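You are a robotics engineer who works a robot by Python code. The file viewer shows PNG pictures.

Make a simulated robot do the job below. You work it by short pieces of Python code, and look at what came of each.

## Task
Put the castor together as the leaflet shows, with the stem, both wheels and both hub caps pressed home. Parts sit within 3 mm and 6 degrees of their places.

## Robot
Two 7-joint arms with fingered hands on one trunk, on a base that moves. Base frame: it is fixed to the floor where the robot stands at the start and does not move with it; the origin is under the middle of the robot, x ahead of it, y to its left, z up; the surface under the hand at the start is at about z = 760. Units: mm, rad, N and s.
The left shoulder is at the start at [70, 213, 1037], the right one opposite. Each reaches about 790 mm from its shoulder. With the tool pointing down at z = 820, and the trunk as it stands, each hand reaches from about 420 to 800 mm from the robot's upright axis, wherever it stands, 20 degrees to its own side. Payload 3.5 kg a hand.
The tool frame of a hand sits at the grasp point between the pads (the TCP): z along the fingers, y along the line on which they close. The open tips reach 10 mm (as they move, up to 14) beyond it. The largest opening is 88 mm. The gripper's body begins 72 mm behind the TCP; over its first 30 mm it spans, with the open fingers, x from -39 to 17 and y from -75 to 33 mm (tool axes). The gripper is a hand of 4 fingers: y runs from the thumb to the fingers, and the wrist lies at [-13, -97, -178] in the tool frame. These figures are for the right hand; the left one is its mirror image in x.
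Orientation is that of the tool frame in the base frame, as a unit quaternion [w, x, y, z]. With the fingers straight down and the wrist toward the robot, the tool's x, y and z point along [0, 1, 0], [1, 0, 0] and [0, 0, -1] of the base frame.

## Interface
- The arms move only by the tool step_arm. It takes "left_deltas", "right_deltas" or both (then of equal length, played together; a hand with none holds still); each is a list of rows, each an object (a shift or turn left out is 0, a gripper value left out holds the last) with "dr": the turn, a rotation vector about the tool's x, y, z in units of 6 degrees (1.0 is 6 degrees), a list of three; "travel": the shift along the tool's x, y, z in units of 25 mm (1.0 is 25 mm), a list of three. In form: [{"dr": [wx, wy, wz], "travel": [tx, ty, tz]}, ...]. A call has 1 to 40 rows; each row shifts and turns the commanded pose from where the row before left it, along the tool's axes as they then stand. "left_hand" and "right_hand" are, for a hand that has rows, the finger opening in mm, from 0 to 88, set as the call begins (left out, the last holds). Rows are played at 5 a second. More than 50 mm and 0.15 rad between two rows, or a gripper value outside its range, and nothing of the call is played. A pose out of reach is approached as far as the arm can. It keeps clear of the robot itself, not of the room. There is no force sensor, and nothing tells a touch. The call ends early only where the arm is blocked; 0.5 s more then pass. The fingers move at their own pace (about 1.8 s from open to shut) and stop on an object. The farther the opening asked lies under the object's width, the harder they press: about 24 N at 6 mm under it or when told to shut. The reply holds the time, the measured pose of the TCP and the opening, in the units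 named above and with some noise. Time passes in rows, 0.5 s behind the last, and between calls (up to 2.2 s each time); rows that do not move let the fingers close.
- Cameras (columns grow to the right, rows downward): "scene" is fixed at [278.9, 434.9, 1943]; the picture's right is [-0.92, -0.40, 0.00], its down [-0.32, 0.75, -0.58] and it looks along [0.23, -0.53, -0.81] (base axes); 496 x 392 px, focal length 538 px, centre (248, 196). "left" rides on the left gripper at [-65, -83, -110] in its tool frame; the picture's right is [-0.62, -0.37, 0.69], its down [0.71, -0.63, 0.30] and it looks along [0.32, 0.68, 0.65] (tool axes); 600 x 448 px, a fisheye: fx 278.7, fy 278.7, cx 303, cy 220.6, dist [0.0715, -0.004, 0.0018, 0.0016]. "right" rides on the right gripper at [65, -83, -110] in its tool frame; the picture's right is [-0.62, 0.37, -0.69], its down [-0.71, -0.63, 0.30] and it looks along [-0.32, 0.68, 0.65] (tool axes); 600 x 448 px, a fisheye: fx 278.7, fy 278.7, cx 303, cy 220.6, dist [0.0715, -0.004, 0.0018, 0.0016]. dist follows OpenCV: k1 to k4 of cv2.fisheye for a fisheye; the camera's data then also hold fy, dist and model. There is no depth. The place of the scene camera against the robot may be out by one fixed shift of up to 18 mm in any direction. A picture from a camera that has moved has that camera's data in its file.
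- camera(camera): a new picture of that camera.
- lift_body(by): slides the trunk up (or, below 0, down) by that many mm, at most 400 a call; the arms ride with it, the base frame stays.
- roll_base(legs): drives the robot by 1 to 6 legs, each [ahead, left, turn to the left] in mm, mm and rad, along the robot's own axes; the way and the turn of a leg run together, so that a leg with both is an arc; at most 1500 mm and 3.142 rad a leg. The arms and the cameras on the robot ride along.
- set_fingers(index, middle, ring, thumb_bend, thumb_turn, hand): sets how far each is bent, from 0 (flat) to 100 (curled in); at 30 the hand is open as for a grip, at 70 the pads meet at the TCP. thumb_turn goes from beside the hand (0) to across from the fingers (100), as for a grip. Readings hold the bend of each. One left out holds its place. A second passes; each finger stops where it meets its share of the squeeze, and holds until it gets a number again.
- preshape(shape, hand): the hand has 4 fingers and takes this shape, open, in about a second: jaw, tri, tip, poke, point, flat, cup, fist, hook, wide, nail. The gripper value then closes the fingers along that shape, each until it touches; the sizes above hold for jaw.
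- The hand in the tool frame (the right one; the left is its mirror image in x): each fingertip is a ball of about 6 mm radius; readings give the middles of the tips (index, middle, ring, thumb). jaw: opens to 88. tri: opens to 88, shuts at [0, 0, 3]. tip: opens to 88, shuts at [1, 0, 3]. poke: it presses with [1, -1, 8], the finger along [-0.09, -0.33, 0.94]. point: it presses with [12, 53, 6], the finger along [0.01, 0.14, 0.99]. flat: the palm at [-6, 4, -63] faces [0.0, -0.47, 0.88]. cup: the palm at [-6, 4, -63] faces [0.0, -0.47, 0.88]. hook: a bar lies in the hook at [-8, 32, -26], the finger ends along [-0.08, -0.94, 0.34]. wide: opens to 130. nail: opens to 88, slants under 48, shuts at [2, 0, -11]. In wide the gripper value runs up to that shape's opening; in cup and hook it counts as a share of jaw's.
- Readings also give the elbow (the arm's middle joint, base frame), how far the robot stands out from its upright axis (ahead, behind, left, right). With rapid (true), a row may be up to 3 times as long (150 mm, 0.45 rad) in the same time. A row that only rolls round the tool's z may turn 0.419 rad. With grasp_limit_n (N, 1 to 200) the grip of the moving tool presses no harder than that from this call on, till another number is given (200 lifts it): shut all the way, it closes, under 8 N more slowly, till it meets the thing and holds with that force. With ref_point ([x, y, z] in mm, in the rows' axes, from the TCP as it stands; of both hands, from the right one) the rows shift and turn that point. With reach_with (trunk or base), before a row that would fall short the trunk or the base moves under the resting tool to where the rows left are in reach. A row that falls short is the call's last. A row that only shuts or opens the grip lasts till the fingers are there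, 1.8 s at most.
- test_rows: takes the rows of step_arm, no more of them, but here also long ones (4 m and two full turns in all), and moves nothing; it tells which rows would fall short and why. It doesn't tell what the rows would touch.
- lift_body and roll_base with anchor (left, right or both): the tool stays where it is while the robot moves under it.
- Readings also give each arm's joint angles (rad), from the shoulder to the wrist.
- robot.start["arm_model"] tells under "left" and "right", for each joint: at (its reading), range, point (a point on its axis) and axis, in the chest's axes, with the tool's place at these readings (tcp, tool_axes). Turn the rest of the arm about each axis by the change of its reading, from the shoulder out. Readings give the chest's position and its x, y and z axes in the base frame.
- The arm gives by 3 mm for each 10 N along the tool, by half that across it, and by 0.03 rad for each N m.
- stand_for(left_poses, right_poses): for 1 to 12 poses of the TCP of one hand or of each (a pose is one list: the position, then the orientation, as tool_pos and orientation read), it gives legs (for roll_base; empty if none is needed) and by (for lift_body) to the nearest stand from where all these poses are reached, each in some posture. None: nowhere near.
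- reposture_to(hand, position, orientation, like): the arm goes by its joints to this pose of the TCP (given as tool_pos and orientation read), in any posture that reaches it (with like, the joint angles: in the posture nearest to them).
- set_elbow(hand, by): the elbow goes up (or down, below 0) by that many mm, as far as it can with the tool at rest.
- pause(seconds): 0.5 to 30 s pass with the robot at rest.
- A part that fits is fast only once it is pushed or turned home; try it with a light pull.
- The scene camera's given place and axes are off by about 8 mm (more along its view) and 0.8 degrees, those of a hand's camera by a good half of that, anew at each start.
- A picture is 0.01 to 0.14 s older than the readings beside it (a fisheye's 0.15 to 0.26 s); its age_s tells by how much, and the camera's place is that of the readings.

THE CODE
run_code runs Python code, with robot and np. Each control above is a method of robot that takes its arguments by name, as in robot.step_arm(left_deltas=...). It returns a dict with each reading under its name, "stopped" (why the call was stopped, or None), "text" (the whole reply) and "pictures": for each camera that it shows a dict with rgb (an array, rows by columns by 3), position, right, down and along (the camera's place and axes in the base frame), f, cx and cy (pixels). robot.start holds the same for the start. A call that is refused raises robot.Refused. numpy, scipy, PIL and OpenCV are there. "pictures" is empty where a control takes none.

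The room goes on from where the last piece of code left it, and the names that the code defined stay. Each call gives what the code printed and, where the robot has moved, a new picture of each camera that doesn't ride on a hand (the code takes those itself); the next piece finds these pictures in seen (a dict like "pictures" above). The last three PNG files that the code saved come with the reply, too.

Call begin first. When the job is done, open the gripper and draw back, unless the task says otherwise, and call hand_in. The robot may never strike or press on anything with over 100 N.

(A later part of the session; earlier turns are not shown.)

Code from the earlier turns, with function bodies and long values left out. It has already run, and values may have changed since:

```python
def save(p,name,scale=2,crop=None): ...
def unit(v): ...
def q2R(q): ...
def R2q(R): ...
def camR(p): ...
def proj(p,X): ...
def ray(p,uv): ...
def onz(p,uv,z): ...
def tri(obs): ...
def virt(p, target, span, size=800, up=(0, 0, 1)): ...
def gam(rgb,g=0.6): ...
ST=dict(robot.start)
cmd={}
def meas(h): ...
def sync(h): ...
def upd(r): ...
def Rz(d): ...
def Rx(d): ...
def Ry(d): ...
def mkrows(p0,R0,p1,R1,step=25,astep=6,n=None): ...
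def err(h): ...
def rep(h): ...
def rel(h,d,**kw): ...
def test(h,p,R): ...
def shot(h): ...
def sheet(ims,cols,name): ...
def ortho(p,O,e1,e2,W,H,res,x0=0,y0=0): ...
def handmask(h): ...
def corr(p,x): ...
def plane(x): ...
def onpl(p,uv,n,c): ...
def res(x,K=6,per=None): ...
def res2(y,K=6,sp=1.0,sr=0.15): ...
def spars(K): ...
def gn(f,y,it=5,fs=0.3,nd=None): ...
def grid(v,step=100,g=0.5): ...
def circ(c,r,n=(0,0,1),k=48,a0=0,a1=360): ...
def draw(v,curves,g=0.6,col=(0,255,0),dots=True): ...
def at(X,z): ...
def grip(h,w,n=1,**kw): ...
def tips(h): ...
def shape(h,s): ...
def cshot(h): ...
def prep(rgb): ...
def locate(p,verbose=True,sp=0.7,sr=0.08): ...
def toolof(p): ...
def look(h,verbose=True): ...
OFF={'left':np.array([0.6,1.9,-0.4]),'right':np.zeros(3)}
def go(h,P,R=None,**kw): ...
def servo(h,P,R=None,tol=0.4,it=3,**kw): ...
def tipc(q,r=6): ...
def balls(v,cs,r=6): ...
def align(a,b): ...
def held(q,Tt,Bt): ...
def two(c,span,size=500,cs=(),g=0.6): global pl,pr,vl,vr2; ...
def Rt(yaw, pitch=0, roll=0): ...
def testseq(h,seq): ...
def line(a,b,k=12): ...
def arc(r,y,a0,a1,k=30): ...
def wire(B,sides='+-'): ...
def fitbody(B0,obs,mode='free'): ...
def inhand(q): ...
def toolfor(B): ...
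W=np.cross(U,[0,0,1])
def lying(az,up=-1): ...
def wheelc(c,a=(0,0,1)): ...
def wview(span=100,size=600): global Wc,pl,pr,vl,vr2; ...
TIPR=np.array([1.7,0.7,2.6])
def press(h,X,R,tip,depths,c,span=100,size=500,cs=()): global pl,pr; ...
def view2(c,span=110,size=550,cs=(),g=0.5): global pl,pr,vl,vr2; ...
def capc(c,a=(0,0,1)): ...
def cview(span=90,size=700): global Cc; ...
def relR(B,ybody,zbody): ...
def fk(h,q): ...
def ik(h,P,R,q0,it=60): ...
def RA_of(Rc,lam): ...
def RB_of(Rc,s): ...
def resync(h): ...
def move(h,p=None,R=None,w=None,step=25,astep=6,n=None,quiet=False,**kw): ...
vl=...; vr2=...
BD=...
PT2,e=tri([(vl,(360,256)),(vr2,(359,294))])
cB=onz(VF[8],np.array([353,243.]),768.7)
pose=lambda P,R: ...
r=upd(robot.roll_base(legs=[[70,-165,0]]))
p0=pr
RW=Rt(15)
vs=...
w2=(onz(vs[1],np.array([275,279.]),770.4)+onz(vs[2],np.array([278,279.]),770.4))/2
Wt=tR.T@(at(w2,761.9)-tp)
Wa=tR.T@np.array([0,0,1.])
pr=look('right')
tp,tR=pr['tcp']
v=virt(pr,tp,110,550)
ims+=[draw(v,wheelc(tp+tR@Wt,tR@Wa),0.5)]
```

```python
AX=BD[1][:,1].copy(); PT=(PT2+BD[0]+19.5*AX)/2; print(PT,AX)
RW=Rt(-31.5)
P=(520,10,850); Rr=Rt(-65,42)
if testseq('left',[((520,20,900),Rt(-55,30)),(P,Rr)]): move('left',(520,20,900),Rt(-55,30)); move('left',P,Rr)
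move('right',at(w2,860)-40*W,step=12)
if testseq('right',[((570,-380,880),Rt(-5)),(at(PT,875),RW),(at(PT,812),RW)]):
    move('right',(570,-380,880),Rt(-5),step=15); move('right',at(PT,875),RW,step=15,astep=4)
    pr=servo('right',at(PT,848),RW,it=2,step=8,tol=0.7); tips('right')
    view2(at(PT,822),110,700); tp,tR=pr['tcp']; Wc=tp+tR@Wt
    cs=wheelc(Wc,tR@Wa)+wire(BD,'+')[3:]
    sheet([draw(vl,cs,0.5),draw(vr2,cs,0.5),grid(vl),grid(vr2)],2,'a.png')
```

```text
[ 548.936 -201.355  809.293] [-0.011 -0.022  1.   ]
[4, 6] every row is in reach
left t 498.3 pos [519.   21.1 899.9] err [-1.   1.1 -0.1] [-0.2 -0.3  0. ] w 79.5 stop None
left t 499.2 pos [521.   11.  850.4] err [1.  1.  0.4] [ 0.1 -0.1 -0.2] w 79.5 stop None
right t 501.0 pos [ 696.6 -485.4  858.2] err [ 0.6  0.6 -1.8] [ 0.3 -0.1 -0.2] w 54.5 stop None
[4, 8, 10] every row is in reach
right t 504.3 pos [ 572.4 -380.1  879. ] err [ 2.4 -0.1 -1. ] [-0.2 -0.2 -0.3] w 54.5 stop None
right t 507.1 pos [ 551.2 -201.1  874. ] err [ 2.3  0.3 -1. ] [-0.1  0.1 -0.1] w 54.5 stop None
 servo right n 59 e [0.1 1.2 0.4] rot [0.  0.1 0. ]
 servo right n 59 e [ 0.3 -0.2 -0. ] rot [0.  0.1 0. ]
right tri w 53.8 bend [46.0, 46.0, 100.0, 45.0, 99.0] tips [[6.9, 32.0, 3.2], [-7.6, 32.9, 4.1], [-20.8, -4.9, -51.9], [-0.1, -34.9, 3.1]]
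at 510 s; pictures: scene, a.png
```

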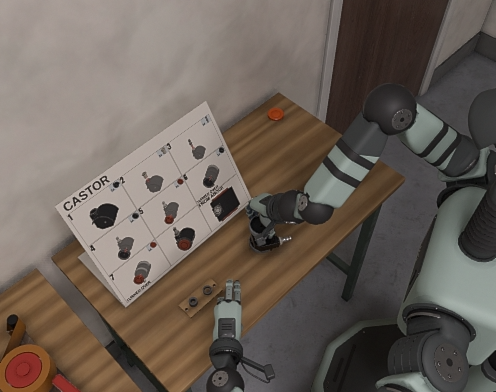

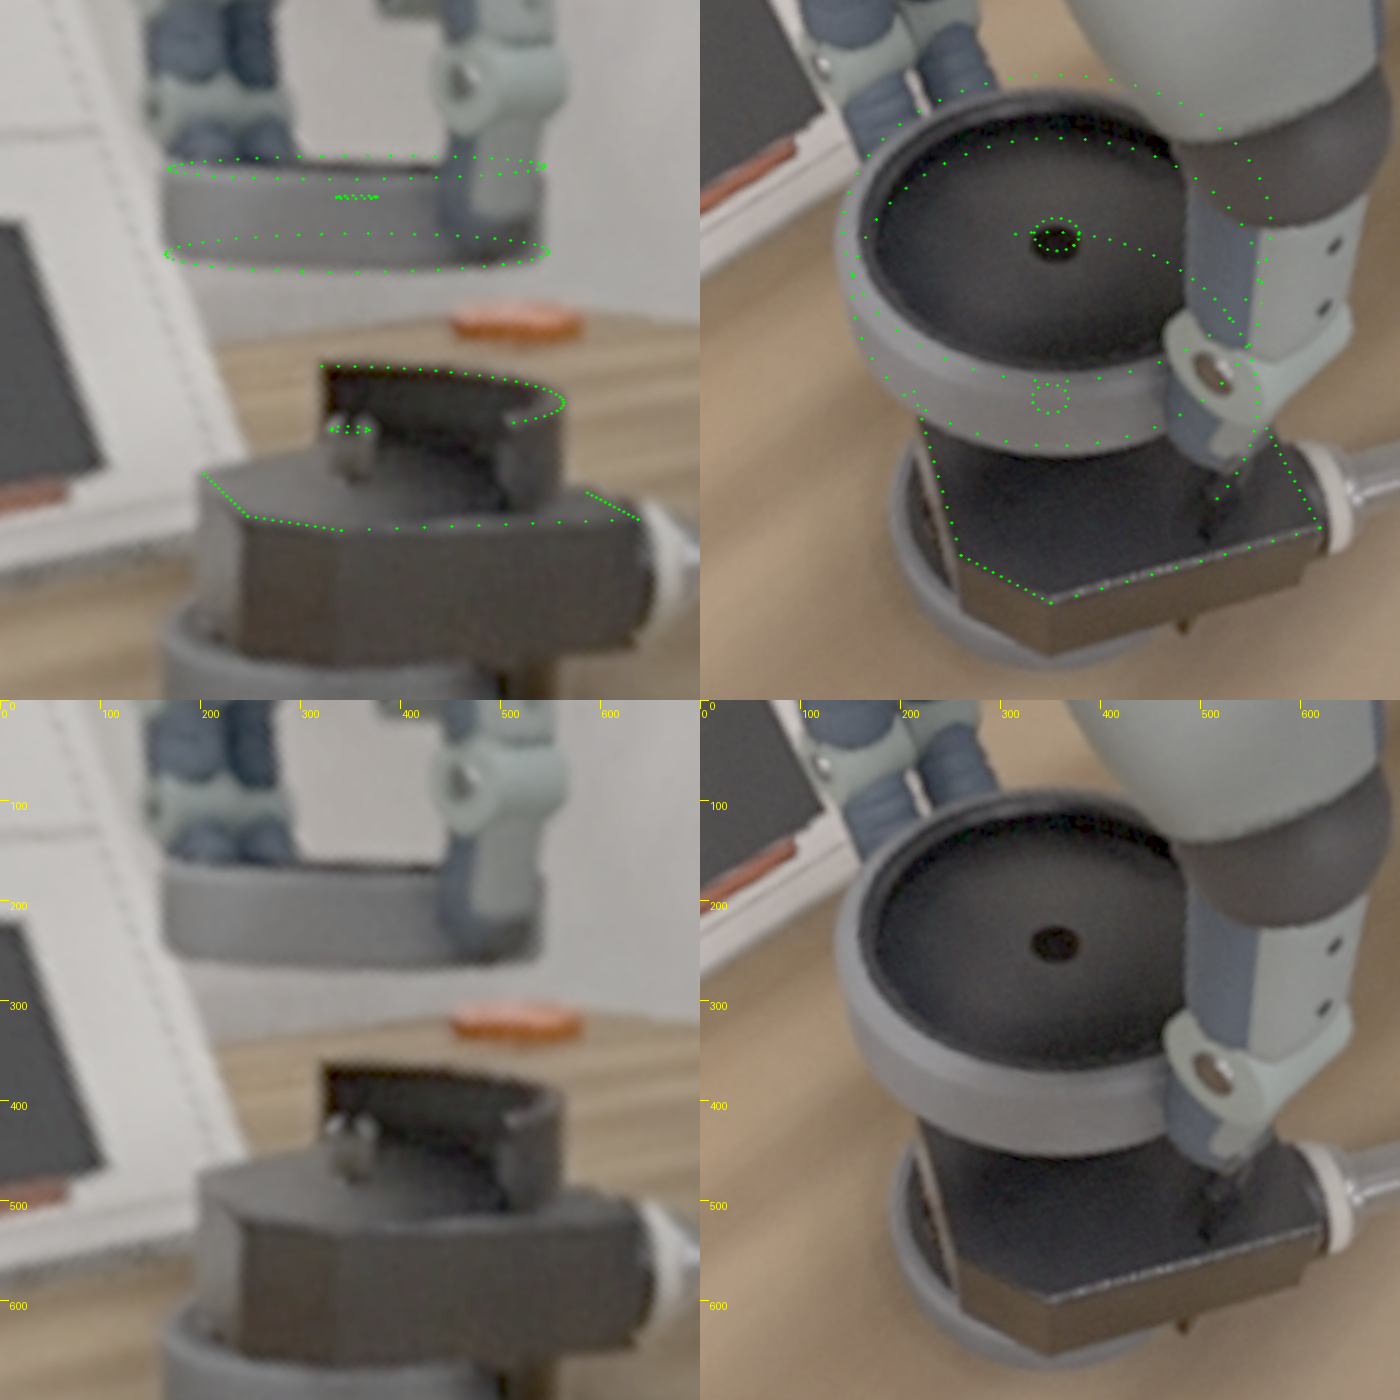

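```python
Hc,e=tri([(vl,(355,199)),(vr2,(355,245))]); print(Hc-(Wc+[0,0,8.5]),e)
Hc=onpl(vr2,np.array([355,245.]),np.array([0,0,1.]),Wc+[0,0,8.3]); print(Hc-(Wc+[0,0,8.5]))
Wt=tR.T@(Hc-[0,0,8.5]-tp); print(Wt)
awy=unit(at(vl['along'],0)); a_now=unit(np.array([0,0,1.])+0.025*awy+0.02*vl['right']); Wa=tR.T@a_now
A=align(tR@Wa,AX); Rn=A@cmd['right'][1]; Ra=A@tR
def wview(span=100,size=600):
    global Wc
    view2(at(PT,806),span,size); tp,tR=pr['tcp']; Wc=tp+tR@Wt; print('wheel-pin',(Wc-PT).round(1),'give',(tp-cmd['right'][0]-OFF['right']).round(1))
    cs=wheelc(Wc,tR@Wa)[::2]+wire(BD,'+')[3:]
    return np.vstack([draw(vl,cs,0.5),draw(vr2,cs,0.5)])
pr=servo('right',PT+8*AX-Ra@Wt,Rn,it=3,step=6,astep=2); ims=[wview()]
pr=servo('right',PT+1.5*AX-Ra@Wt,Rn,it=2,step=2); ims+=[wview()]; tips('right')
sheet(ims,2,'a.png')
```

```text
[-0.588  1.874 -0.208] [0.03, 0.03]
[-0.561  1.897 -0.2  ]
[-0.666 -0.526 10.763]
 servo right n 51 e [ 0.1 -1.   1.4] rot [-0.   0.2 -0. ]
 servo right n 52 e [ 0.2 -0.  -0.1] rot [-0.   0.2  0. ]
wheel-pin [ 0.1 -0.2  7.9] give [ 0.2 -0.  -0.1]
 servo right n 50 e [-0.3 -0.1 -0.2] rot [0.1 0.2 0.1]
wheel-pin [-0.3 -0.2  1.3] give [-0.3 -0.1 -0.2]
right tri w 53.8 bend [46.0, 46.0, 100.0, 45.0, 99.0] tips [[6.9, 32.0, 3.2], [-7.6, 32.9, 4.1], [-20.8, -4.9, -51.9], [-0.1, -34.9, 3.1]]
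at 515 s; pictures: scene, a.png
```

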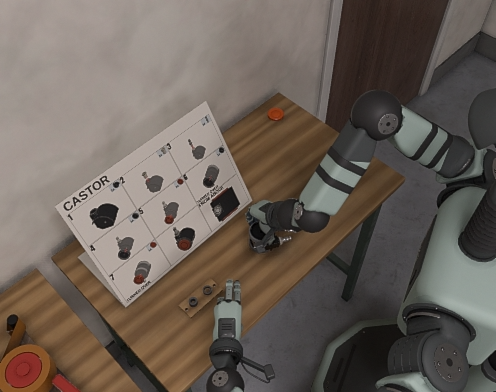

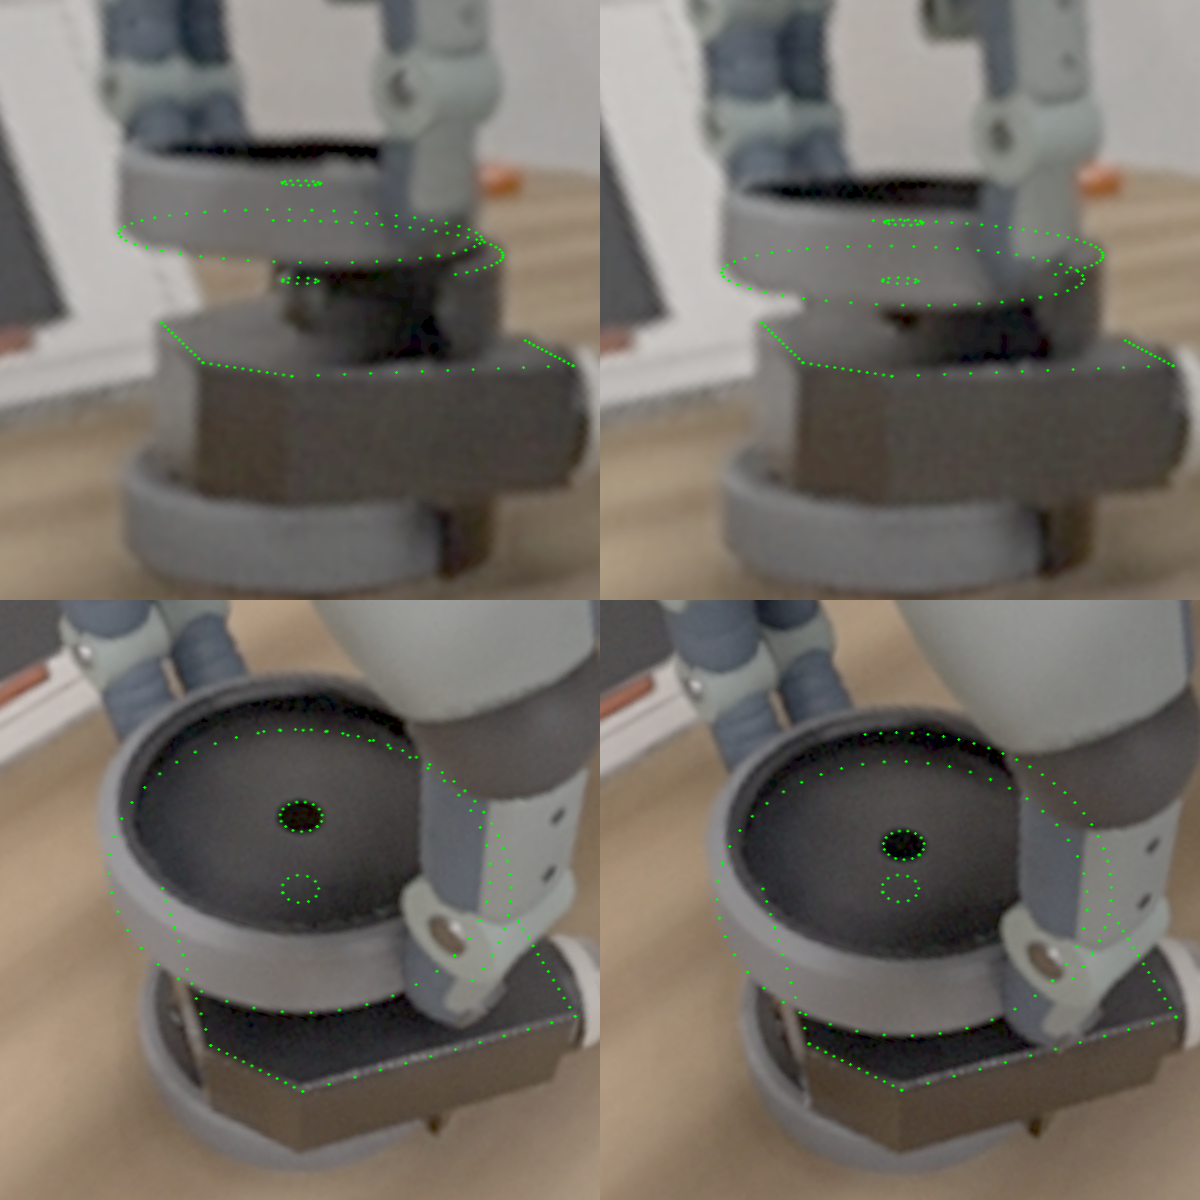

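```python
ims=[]
for d in [-3.3*AX+[0.2,0.2,0],-3*AX,-1.5*AX]:
    rel('right',d,step=1.5); upd(robot.pause(seconds=0.5)); ims+=[wview()]
    if pr['tcp'][0][2]-cmd['right'][0][2]-OFF['right'][2]>1.2: break
tips('right'); sheet(ims,3,'a.png')
```

```text
right t 515.9 pos [ 549.9 -200.9  817.3] err [ 1.1 -1.9 -0.5] [-0.   0.2  0.1] w 54.1 stop None
wheel-pin [ 0.2  0.7 -2.5] give [-0.   0.5 -0.7]
right t 517.0 pos [ 549.5 -199.5  815.8] err [ 0.7 -0.5  1. ] [0.1 0.3 0.1] w 54.1 stop None
wheel-pin [ 0.4  0.3 -4.3] give [0.2 0.  0.5]
right t 518.0 pos [ 549.7 -199.8  813.7] err [ 0.9 -0.9  0.4] [-0.   0.2  0.1] w 54.1 stop None
wheel-pin [-0.4  0.4 -6. ] give [-0.6  0.   0.3]
right tri w 54.1 bend [46.0, 46.0, 100.0, 45.0, 99.0] tips [[6.9, 32.0, 3.2], [-7.6, 32.9, 4.1], [-20.8, -4.9, -51.9], [-0.1, -34.9, 3.1]]
at 519 s; pictures: scene, a.png
```

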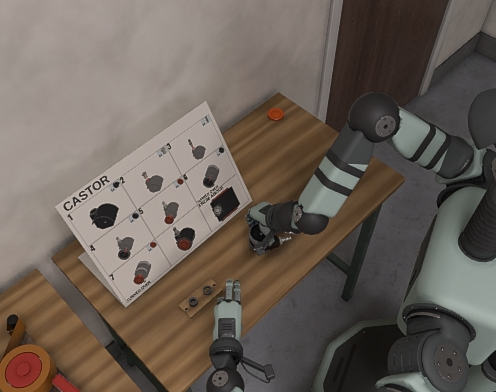

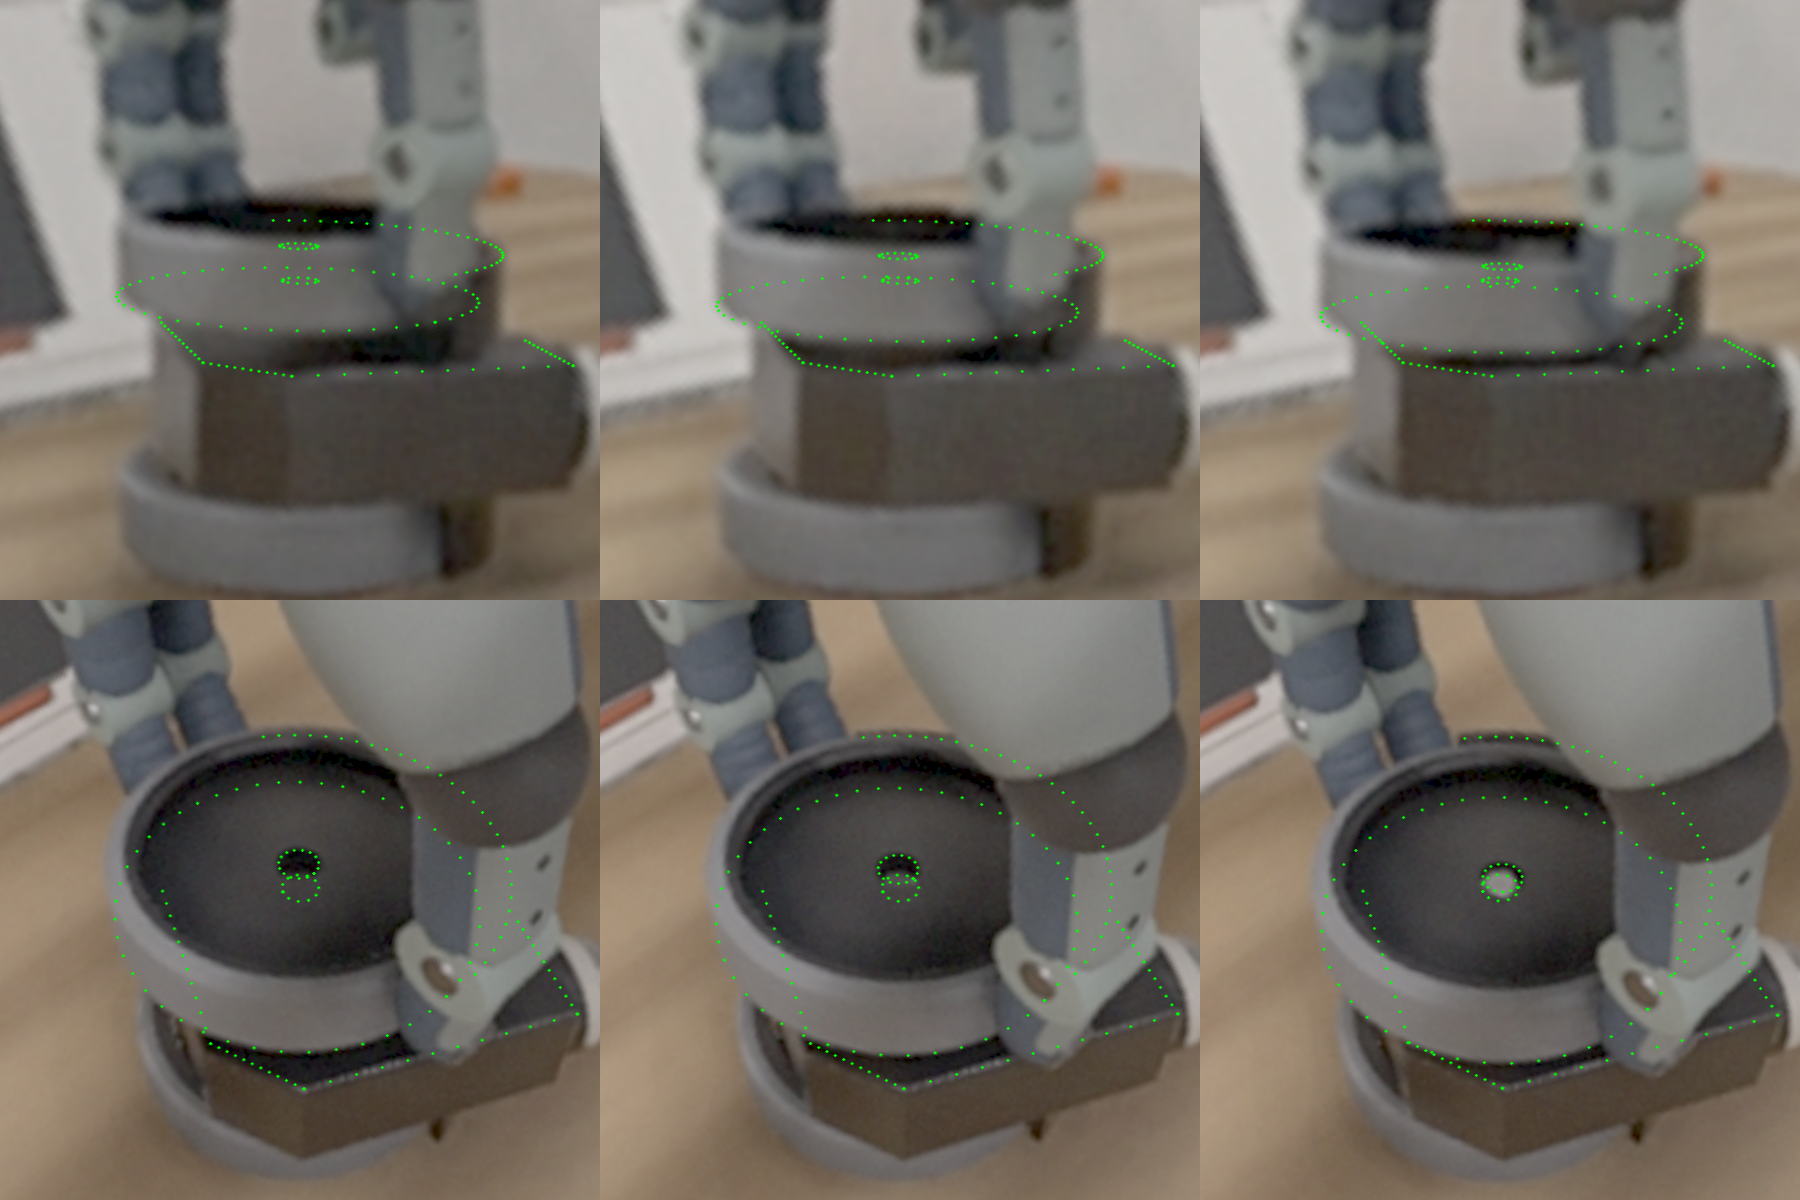

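```python
grip('right',72,4); rel('right',(0,0,40),step=8); upd(robot.pause(seconds=0.5))
im0=view2(at(PT,800),100,500)
move('right',at(PT,872),Rt(-5,17),step=12); shape('right','poke'); upd(robot.pause(seconds=1)); tips('right')
hd=unit(at(BD[1]@np.array([-0.2,0,1.]),0))
ims=press('right',at(PT+7*hd,810),Rt(-5,17),TIPR,[1,5,9,12],at(PT,800),cs=[circ(BD[0]+11.2*AX,29.5,AX)])
sheet([im0]+ims,5,'a.png')
```

```text
right t 522.0 pos [ 549.7 -200.4  854.2] err [ 0.9 -1.5  0.9] [-0.   0.2  0.1] w 71.7 stop None
right t 524.1 pos [ 550.5 -202.7  873.1] err [ 1.6 -1.3  1.1] [-0.2 -0.1 -0.2] w 71.7 stop None
right poke w 0.2 bend [71.0, 93.0, 95.0, 100.0, 100.0] tips [[1.9, 0.9, 3.6], [-8.1, -3.2, -40.0], [-20.9, -5.5, -45.4], [5.2, -1.6, -35.1]]
 servo right n 95 e [-0.8  0.8 -0.2] rot [-0.  -0.  -0.1]
 servo right n 94 e [ 0.8 -0.2 -0.2] rot [-0.   0.  -0.1]
depth 1 give [ 0.6 -0.2  0.8] ~N 3 tcp z 817.0 [1.9, 0.9, 3.6]
depth 5 give [ 0.9 -0.5  4.6] ~N 15 tcp z 816.8 [1.9, 0.9, 3.6]
depth 9 give [ 1.8 -0.4  8.6] ~N 29 tcp z 816.7 [2.1, 0.3, 3.5]
depth 12 give [ 2.1 -0.3 11.5] ~N 38 tcp z 816.6 [2.0, 1.3, 2.6]
right t 539.1 pos [ 541.6 -206.2  850.8] err [ 0.7 -0.7  0.7] [-0.1 -0.  -0.2] w 0.2 stop None
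at 539 s; pictures: scene
```

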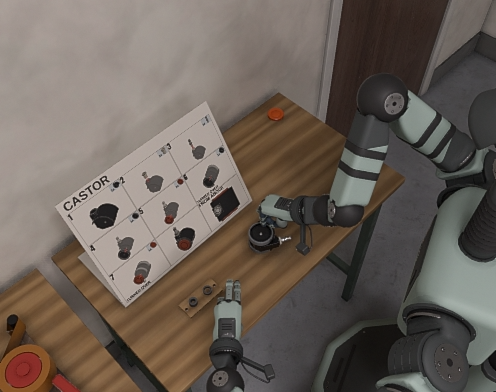

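View /workdir/runs/start0/a.png

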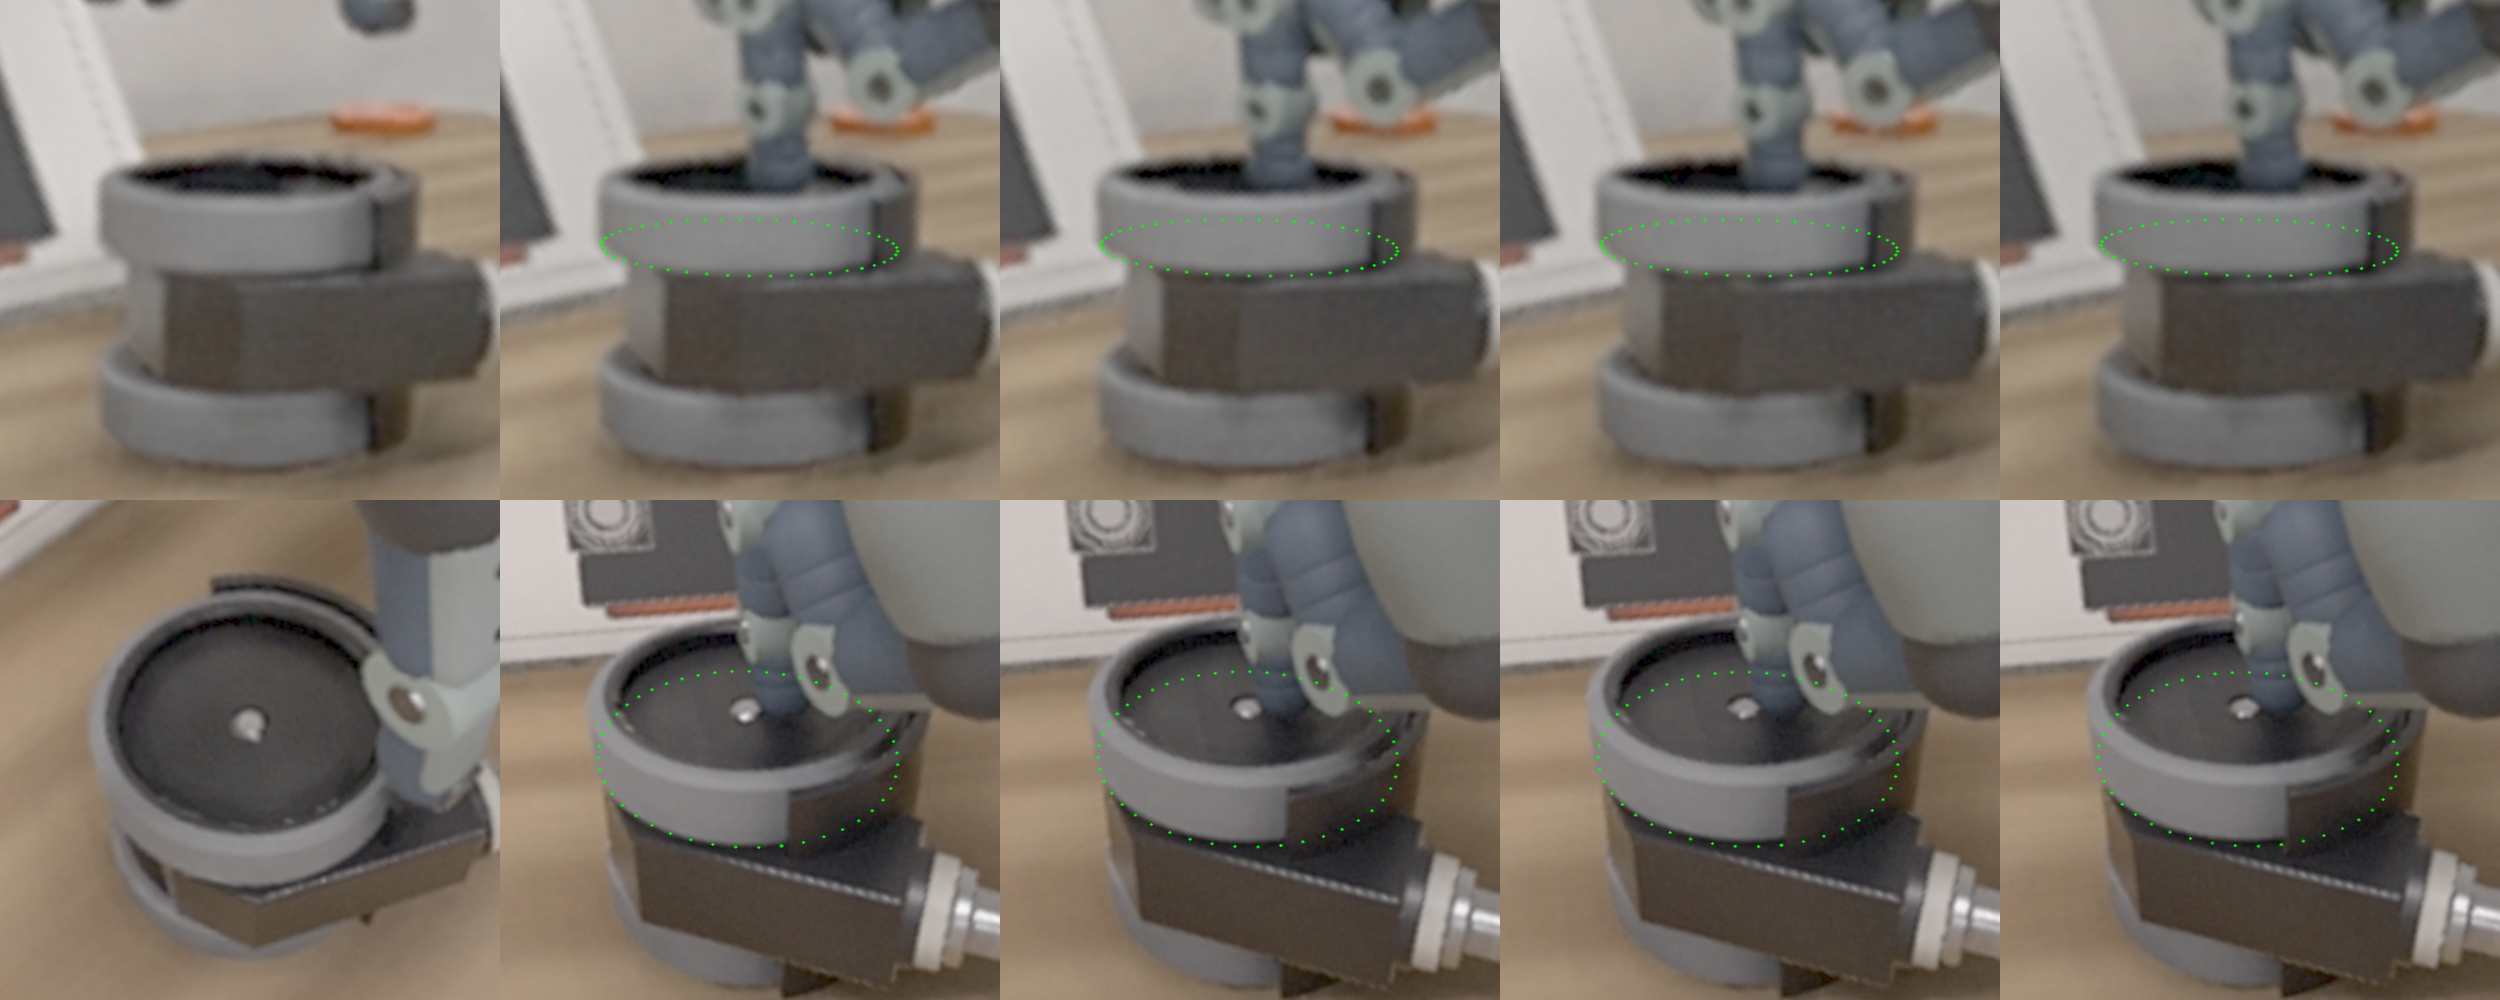

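```python
rel('right',(0,0,15),step=10,quiet=True); shape('right','tri'); move('right',at(PT,865),RW,w=74,astep=5)
A=align([0,0,1],AX); Rn=A@RW
pr=servo('right',BD[0]+(11.2+12.5)*AX-Rn@[0,0.3,0],Rn,it=2,step=8,tol=0.6)
grip('right',63,4); grip('right',53,4,grasp_limit_n=14); upd(robot.pause(seconds=0.5)); tips('right')
cs=[circ(BD[0]-24.5*AX,29.5,AX)]
ims=[view2(at(PT,790),cs=cs)]
rel('right',(0,0,5),step=1.5); upd(robot.pause(seconds=0.5)); ims+=[view2(at(PT,790),cs=cs)]
rel('right',(0,0,-5),step=1.5); upd(robot.pause(seconds=0.5))
grip('right',72,4); rel('right',(0,0,50),step=8); upd(robot.pause(seconds=0.5)); ims+=[view2(at(PT,790),cs=cs)]
sheet(ims,3,'a.png')
```

```text
right t 542.8 pos [ 550.  -202.3  865.8] err [ 1.1 -0.9  0.8] [-0.1  0.1 -0.1] w 77.3 stop None
 servo right n 49 e [-0.6  0.4  0.6] rot [0.1 0.1 0. ]
right tri w 53.9 bend [45.0, 45.0, 100.0, 46.0, 99.0] tips [[7.2, 34.4, 3.0], [-6.4, 33.6, 2.9], [-22.1, -4.3, -54.8], [0.0, -34.1, 2.1]]
right t 549.9 pos [ 547.6 -200.9  818.6] err [ 0.1 -0.9  0. ] [0.1 0.1 0.1] w 54.2 stop None
right t 551.4 pos [ 549.2 -201.   815.4] err [ 1.7 -1.   1.8] [ 0.2  0.  -0. ] w 54.1 stop None
right t 555.7 pos [ 550.  -201.4  864. ] err [ 2.5 -1.4  0.4] [ 0.1 -0.   0.1] w 71.9 stop None
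at 556 s; pictures: scene, a.png
```

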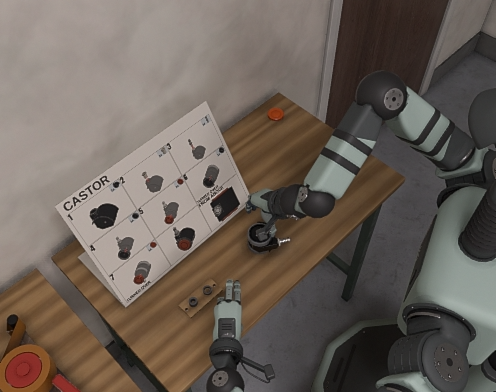

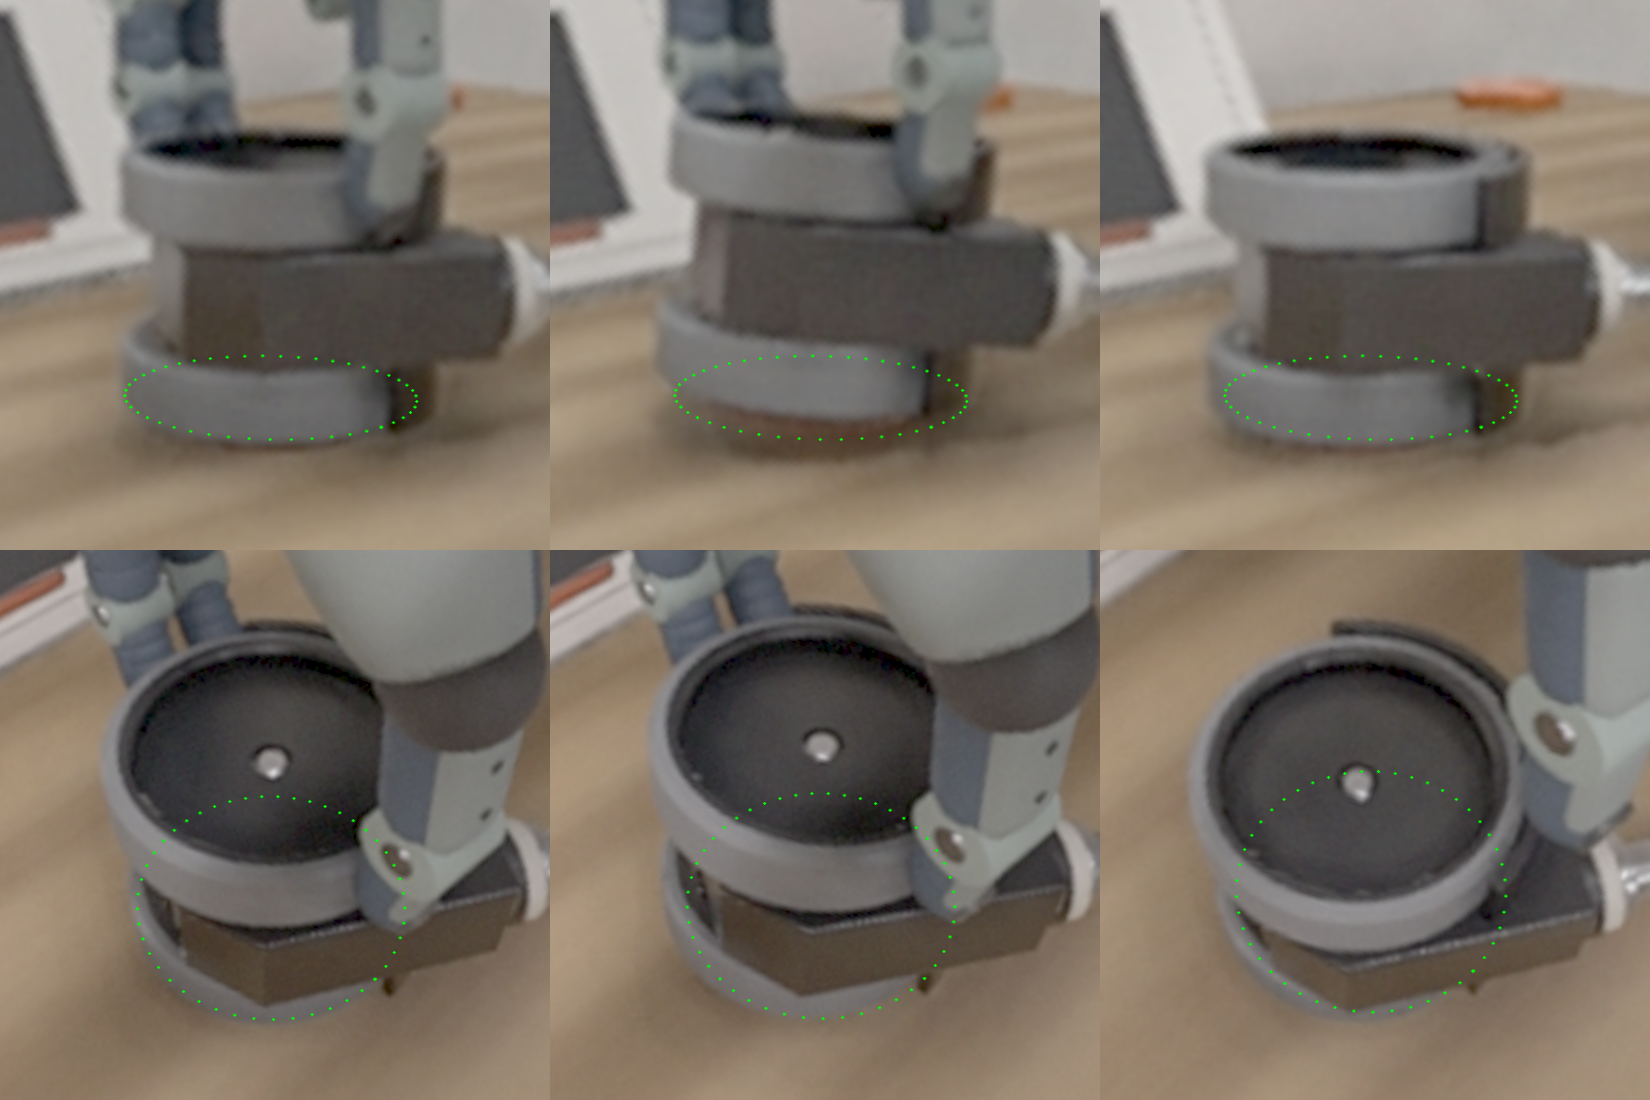

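```python
Pn=onz(vr2,np.array([257,232.]),809.4); print(Pn)
RC=Rt(10)
if testseq('right',[((570,-380,890),Rt(-5)),(at(cB,870)-40*W,RC),(at(cB,810),RC),(at(cB,768),RC)]):
    move('right',(570,-380,890),Rt(-5),w=62); move('right',at(cB,870)-40*W,RC); upd(robot.pause(seconds=0.5)); p1=look('right')
    go('right',at(cB,812),RC,step=10); upd(robot.pause(seconds=0.5)); pr=look('right')
    vs=[virt(p,at(cB,767),90,550) for p in (p1,pr)]
    sheet([draw(v,capc(at(cB,762)),0.6) for v in vs]+[grid(v,g=0.7) for v in vs],2,'a.png')
```

```text
[ 551.157 -198.296  809.4  ]
[4, 9, 11, 12] every row is in reach
right t 558.5 pos [ 569.9 -381.3  890.4] err [-0.1 -1.3  0.4] [-0.1 -0.1 -0.1] w 64.2 stop None
right t 561.5 pos [ 651.2 -617.8  867.7] err [ 0.7 -2.3 -2.3] [-0.   0.2 -0.2] w 64.2 stop None
locate right n 0 none
   tcp [ 650.1 -617.7  869.2] vs cmd [-0.5 -2.2 -0.8] [ 0.    0.09 -0.31]
right t 564.0 pos [ 687.8 -629.6  811.1] err [ 0.9 -0.9 -0.8] [-0.   0.2 -0.2] w 64.2 stop None
locate right n 0 none
   tcp [ 686.4 -629.4  811.1] vs cmd [-0.5 -0.6 -0.8] [-0.05  0.04 -0.14]
at 564 s; pictures: scene, a.png
```

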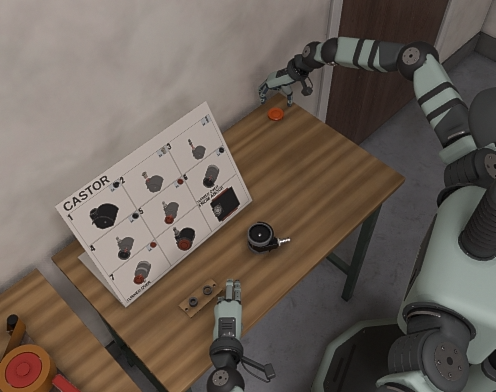

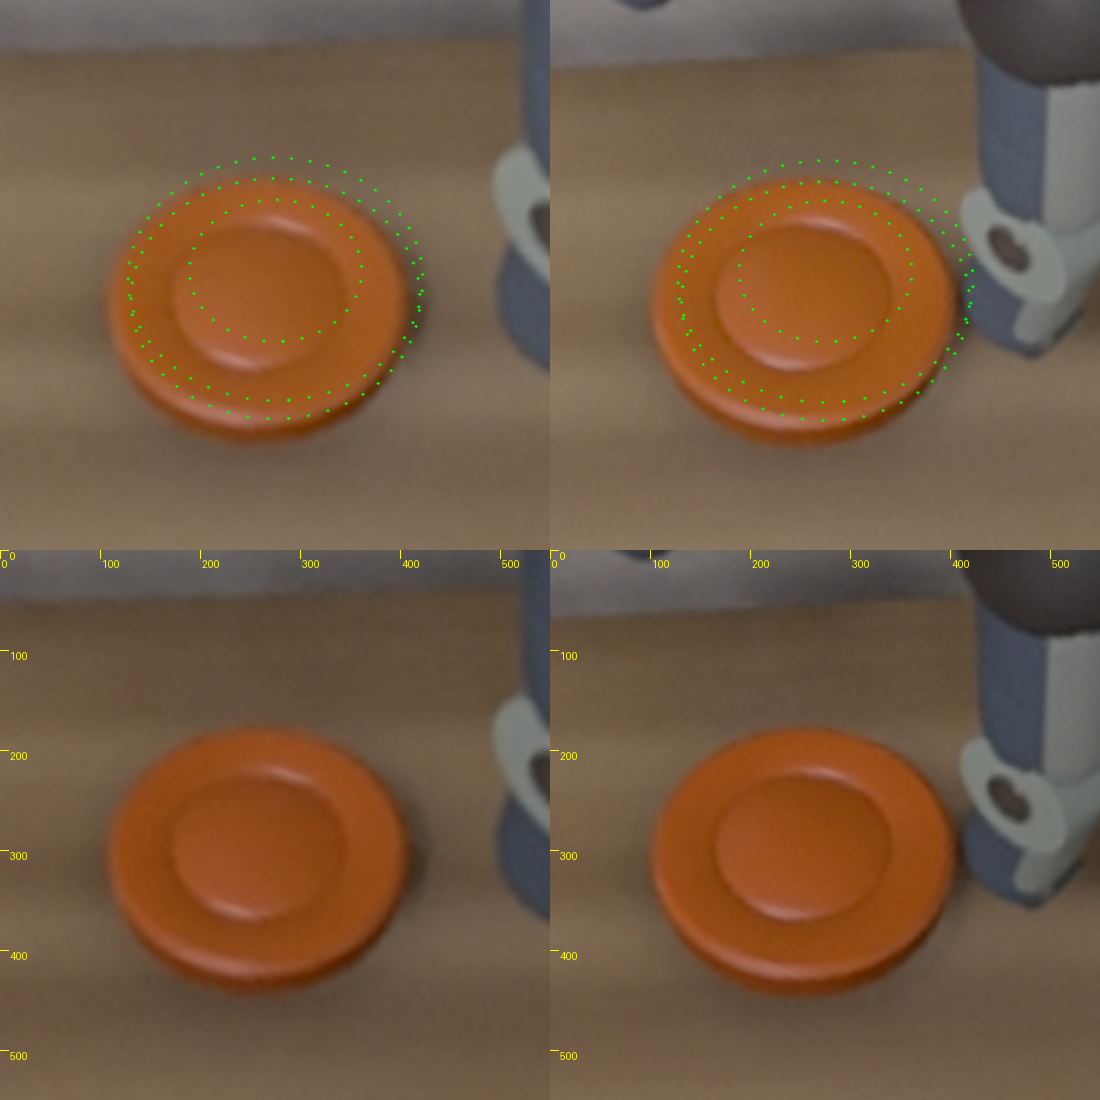

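```python
cB=(onz(vs[0],np.array([259,297.]),769.2)+onz(vs[1],np.array([253,296.]),769.2))/2; print(cB)
OFF['right']=np.array([0.2,-1.0,-1.0])
go('right',at(cB,790)-RC@[0,0.4,0],RC,step=8,w=57)
go('right',at(cB,773)-RC@[0,0.4,0],RC,step=5)
for i in range(5):
    rel('right',(0,0,-1.4),step=2,quiet=True); upd(robot.pause(seconds=0.5)); pr=look('right',False)
    m=(pr['tcp'][0]+meas('right')[0])/2; e=m-cmd['right'][0]-OFF['right']; print((cmd['right'][0]+OFF['right'])[2].round(1),m.round(1),e.round(1))
    if e[2]>1.7: break
v=virt(pr,at(cB,766),90,600); sheet([draw(v,capc(at(cB,762))+balls(v,tipc(pr)),0.6)],1,'a.png'); tips('right')
```

```text
[ 683.972 -624.643  769.2  ]
right t 565.5 pos [ 683.4 -624.6  790.5] err [ 0.  -0.9 -0.5] [-0.   0.2 -0.2] w 55.8 stop None
right t 566.7 pos [ 683.7 -624.8  774.1] err [ 0.3 -1.1  0.1] [-0.   0.2 -0.2] w 56.3 stop None
771.6 [ 683.6 -625.   773.1] [ 0.1 -0.3  1.5]
770.2 [ 682.9 -624.7  771.2] [-0.6  0.1  1. ]
768.8 [ 683.3 -625.2  770.3] [-0.3 -0.5  1.5]
767.4 [ 683.2 -625.   770. ] [-0.4 -0.3  2.6]
right tri w 56.2 bend [44.0, 44.0, 95.0, 46.0, 99.0] tips [[6.9, 34.7, 3.4], [-8.0, 34.3, 3.2], [-21.9, -5.9, -46.3], [0.0, -35.0, 1.6]]
at 571 s; pictures: scene, a.png
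```

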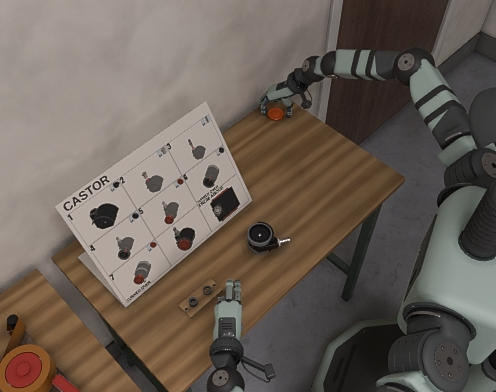

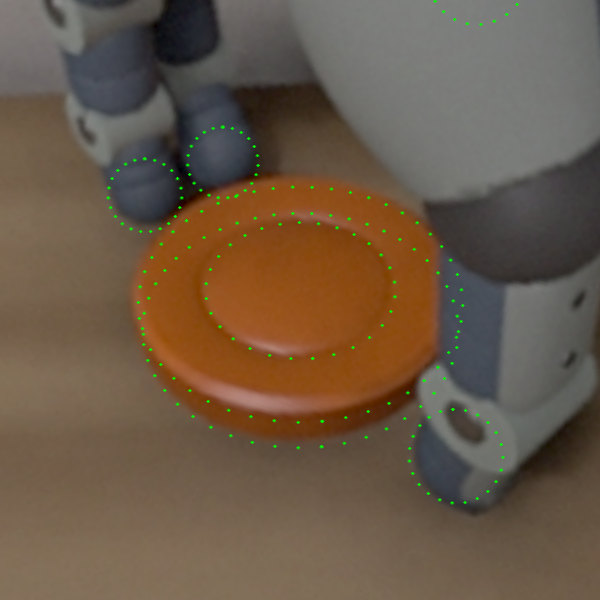

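```python
rel('right',(0.6,0,1.2),step=2,quiet=True)
grip('right',42,5,grasp_limit_n=6); upd(robot.pause(seconds=0.5)); tips('right')
Ct=np.array([-0.3,-0.5,7.9]); Ca=np.array([0,0,-1.])
pr=look('right'); tp,tR=pr['tcp']; v=virt(pr,tp,90,600); ims=[draw(v,capc(tp+tR@Ct,tR@Ca),0.6)]
rel('right',(0,0,16),step=4); upd(robot.pause(seconds=0.5)); tips('right')
pr=look('right'); tp,tR=pr['tcp']; v=virt(pr,tp,90,600); ims+=[draw(v,capc(tp+tR@Ct,tR@Ca),0.6)]
sheet(ims,2,'a.png')
```

```text
right tri w 42.8 bend [51.0, 51.0, 100.0, 50.0, 100.0] tips [[6.7, 27.9, 3.6], [-7.2, 27.4, 2.2], [-20.8, -4.2, -53.3], [0.3, -28.8, 2.1]]
locate right n 0 none
   tcp [ 684.7 -624.4  770.9] vs cmd [ 0.7 -0.6  1.3] [ 0.04  0.02 -0.24]
right t 575.2 pos [ 684.7 -625.1  786.1] err [ 0.7 -1.4  0.5] [-0.   0.2 -0.2] w 42.8 stop None
right tri w 42.8 bend [50.0, 51.0, 99.0, 50.0, 100.0] tips [[6.7, 27.9, 3.6], [-6.9, 27.2, 4.4], [-21.1, -5.8, -51.1], [-0.3, -28.5, 3.4]]
locate right n 0 none
   tcp [ 684.1 -625.7  785.5] vs cmd [ 0.2 -2.  -0.1] [ 0.08 -0.01 -0.25]
at 576 s; pictures: scene, a.png
```

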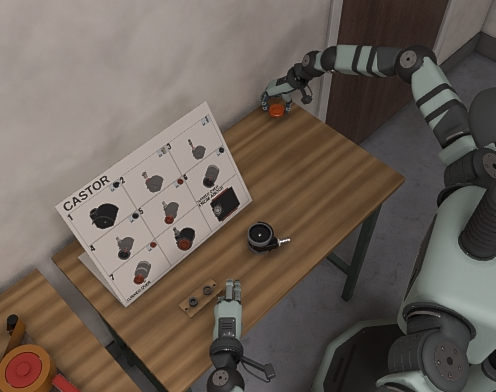

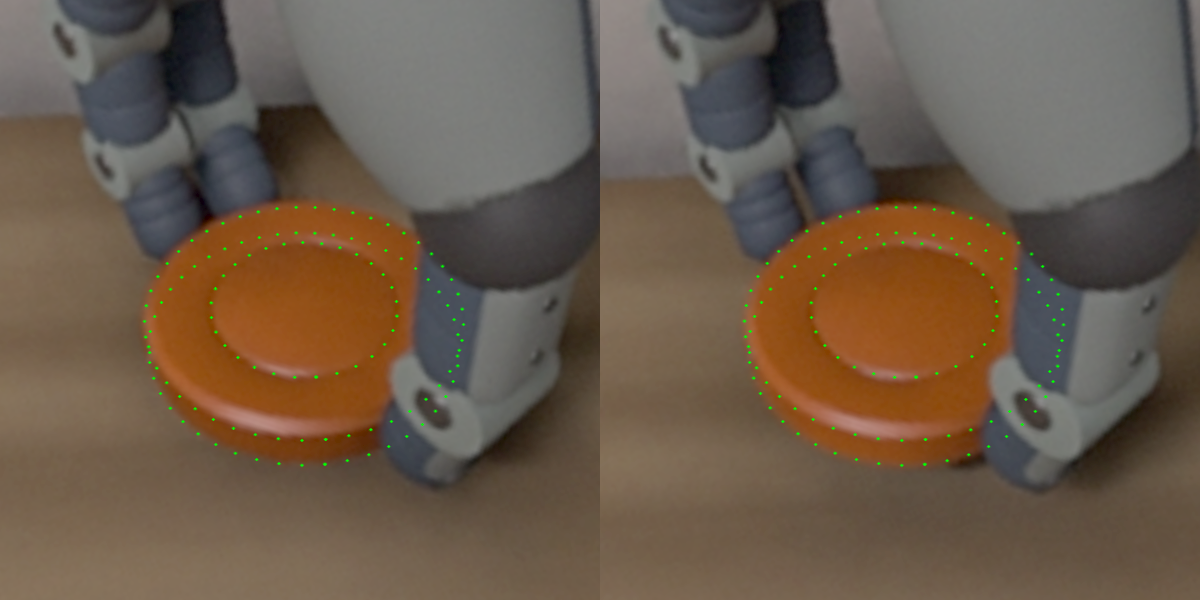

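```python
RC=Rt(25); A=align([0,0,1],AX); Rn=A@RC
WC=Pn-8.3*AX; RIM=WC+13.3*AX
if testseq('right',[(at(cB,845)-30*W,cmd['right'][1]),((570,-380,860),Rt(15)),(at(Pn,855),Rn),(at(Pn,820),Rn)]):
    move('right',at(cB,845)-30*W,step=10); move('right',(570,-380,860),Rt(15),step=18); move('right',at(Pn,855),Rn,step=18)
    Ra=Rn
    pr=servo('right',RIM+20*AX-Ra@Ct,Rn,it=2,step=8,tol=0.6); tips('right')
    im=cview(); sheet([im,np.vstack([grid(vl),grid(vr2)])],2,'a.png')
```

```text
[2, 7, 11, 12] every row is in reach
right t 577.7 pos [ 655.5 -616.6  844. ] err [-0.4 -2.6 -1. ] [-0.   0.2 -0.2] w 42.8 stop None
right t 581.1 pos [ 571.  -381.1  860.1] err [ 1.  -1.1  0.1] [-0.2 -0.  -0. ] w 42.5 stop None
right t 584.5 pos [ 552.8 -198.8  855.9] err [ 1.6 -0.5  0.9] [ 0.1 -0.1 -0.3] w 42.9 stop None
 servo right n 101 e [ 1.  -0.3  1.5] rot [ 0.2 -0.1 -0.1]
 servo right n 101 e [-0.2  0.8 -0.3] rot [ 0.2 -0.2 -0.1]
right tri w 42.9 bend [51.0, 51.0, 99.0, 51.0, 100.0] tips [[6.3, 27.1, 3.0], [-7.0, 26.7, 3.1], [-20.7, -5.5, -52.0], [0.6, -28.7, 2.5]]
cap-rim [-0.4  0.4 19.7]
at 587 s; pictures: scene, a.png
```

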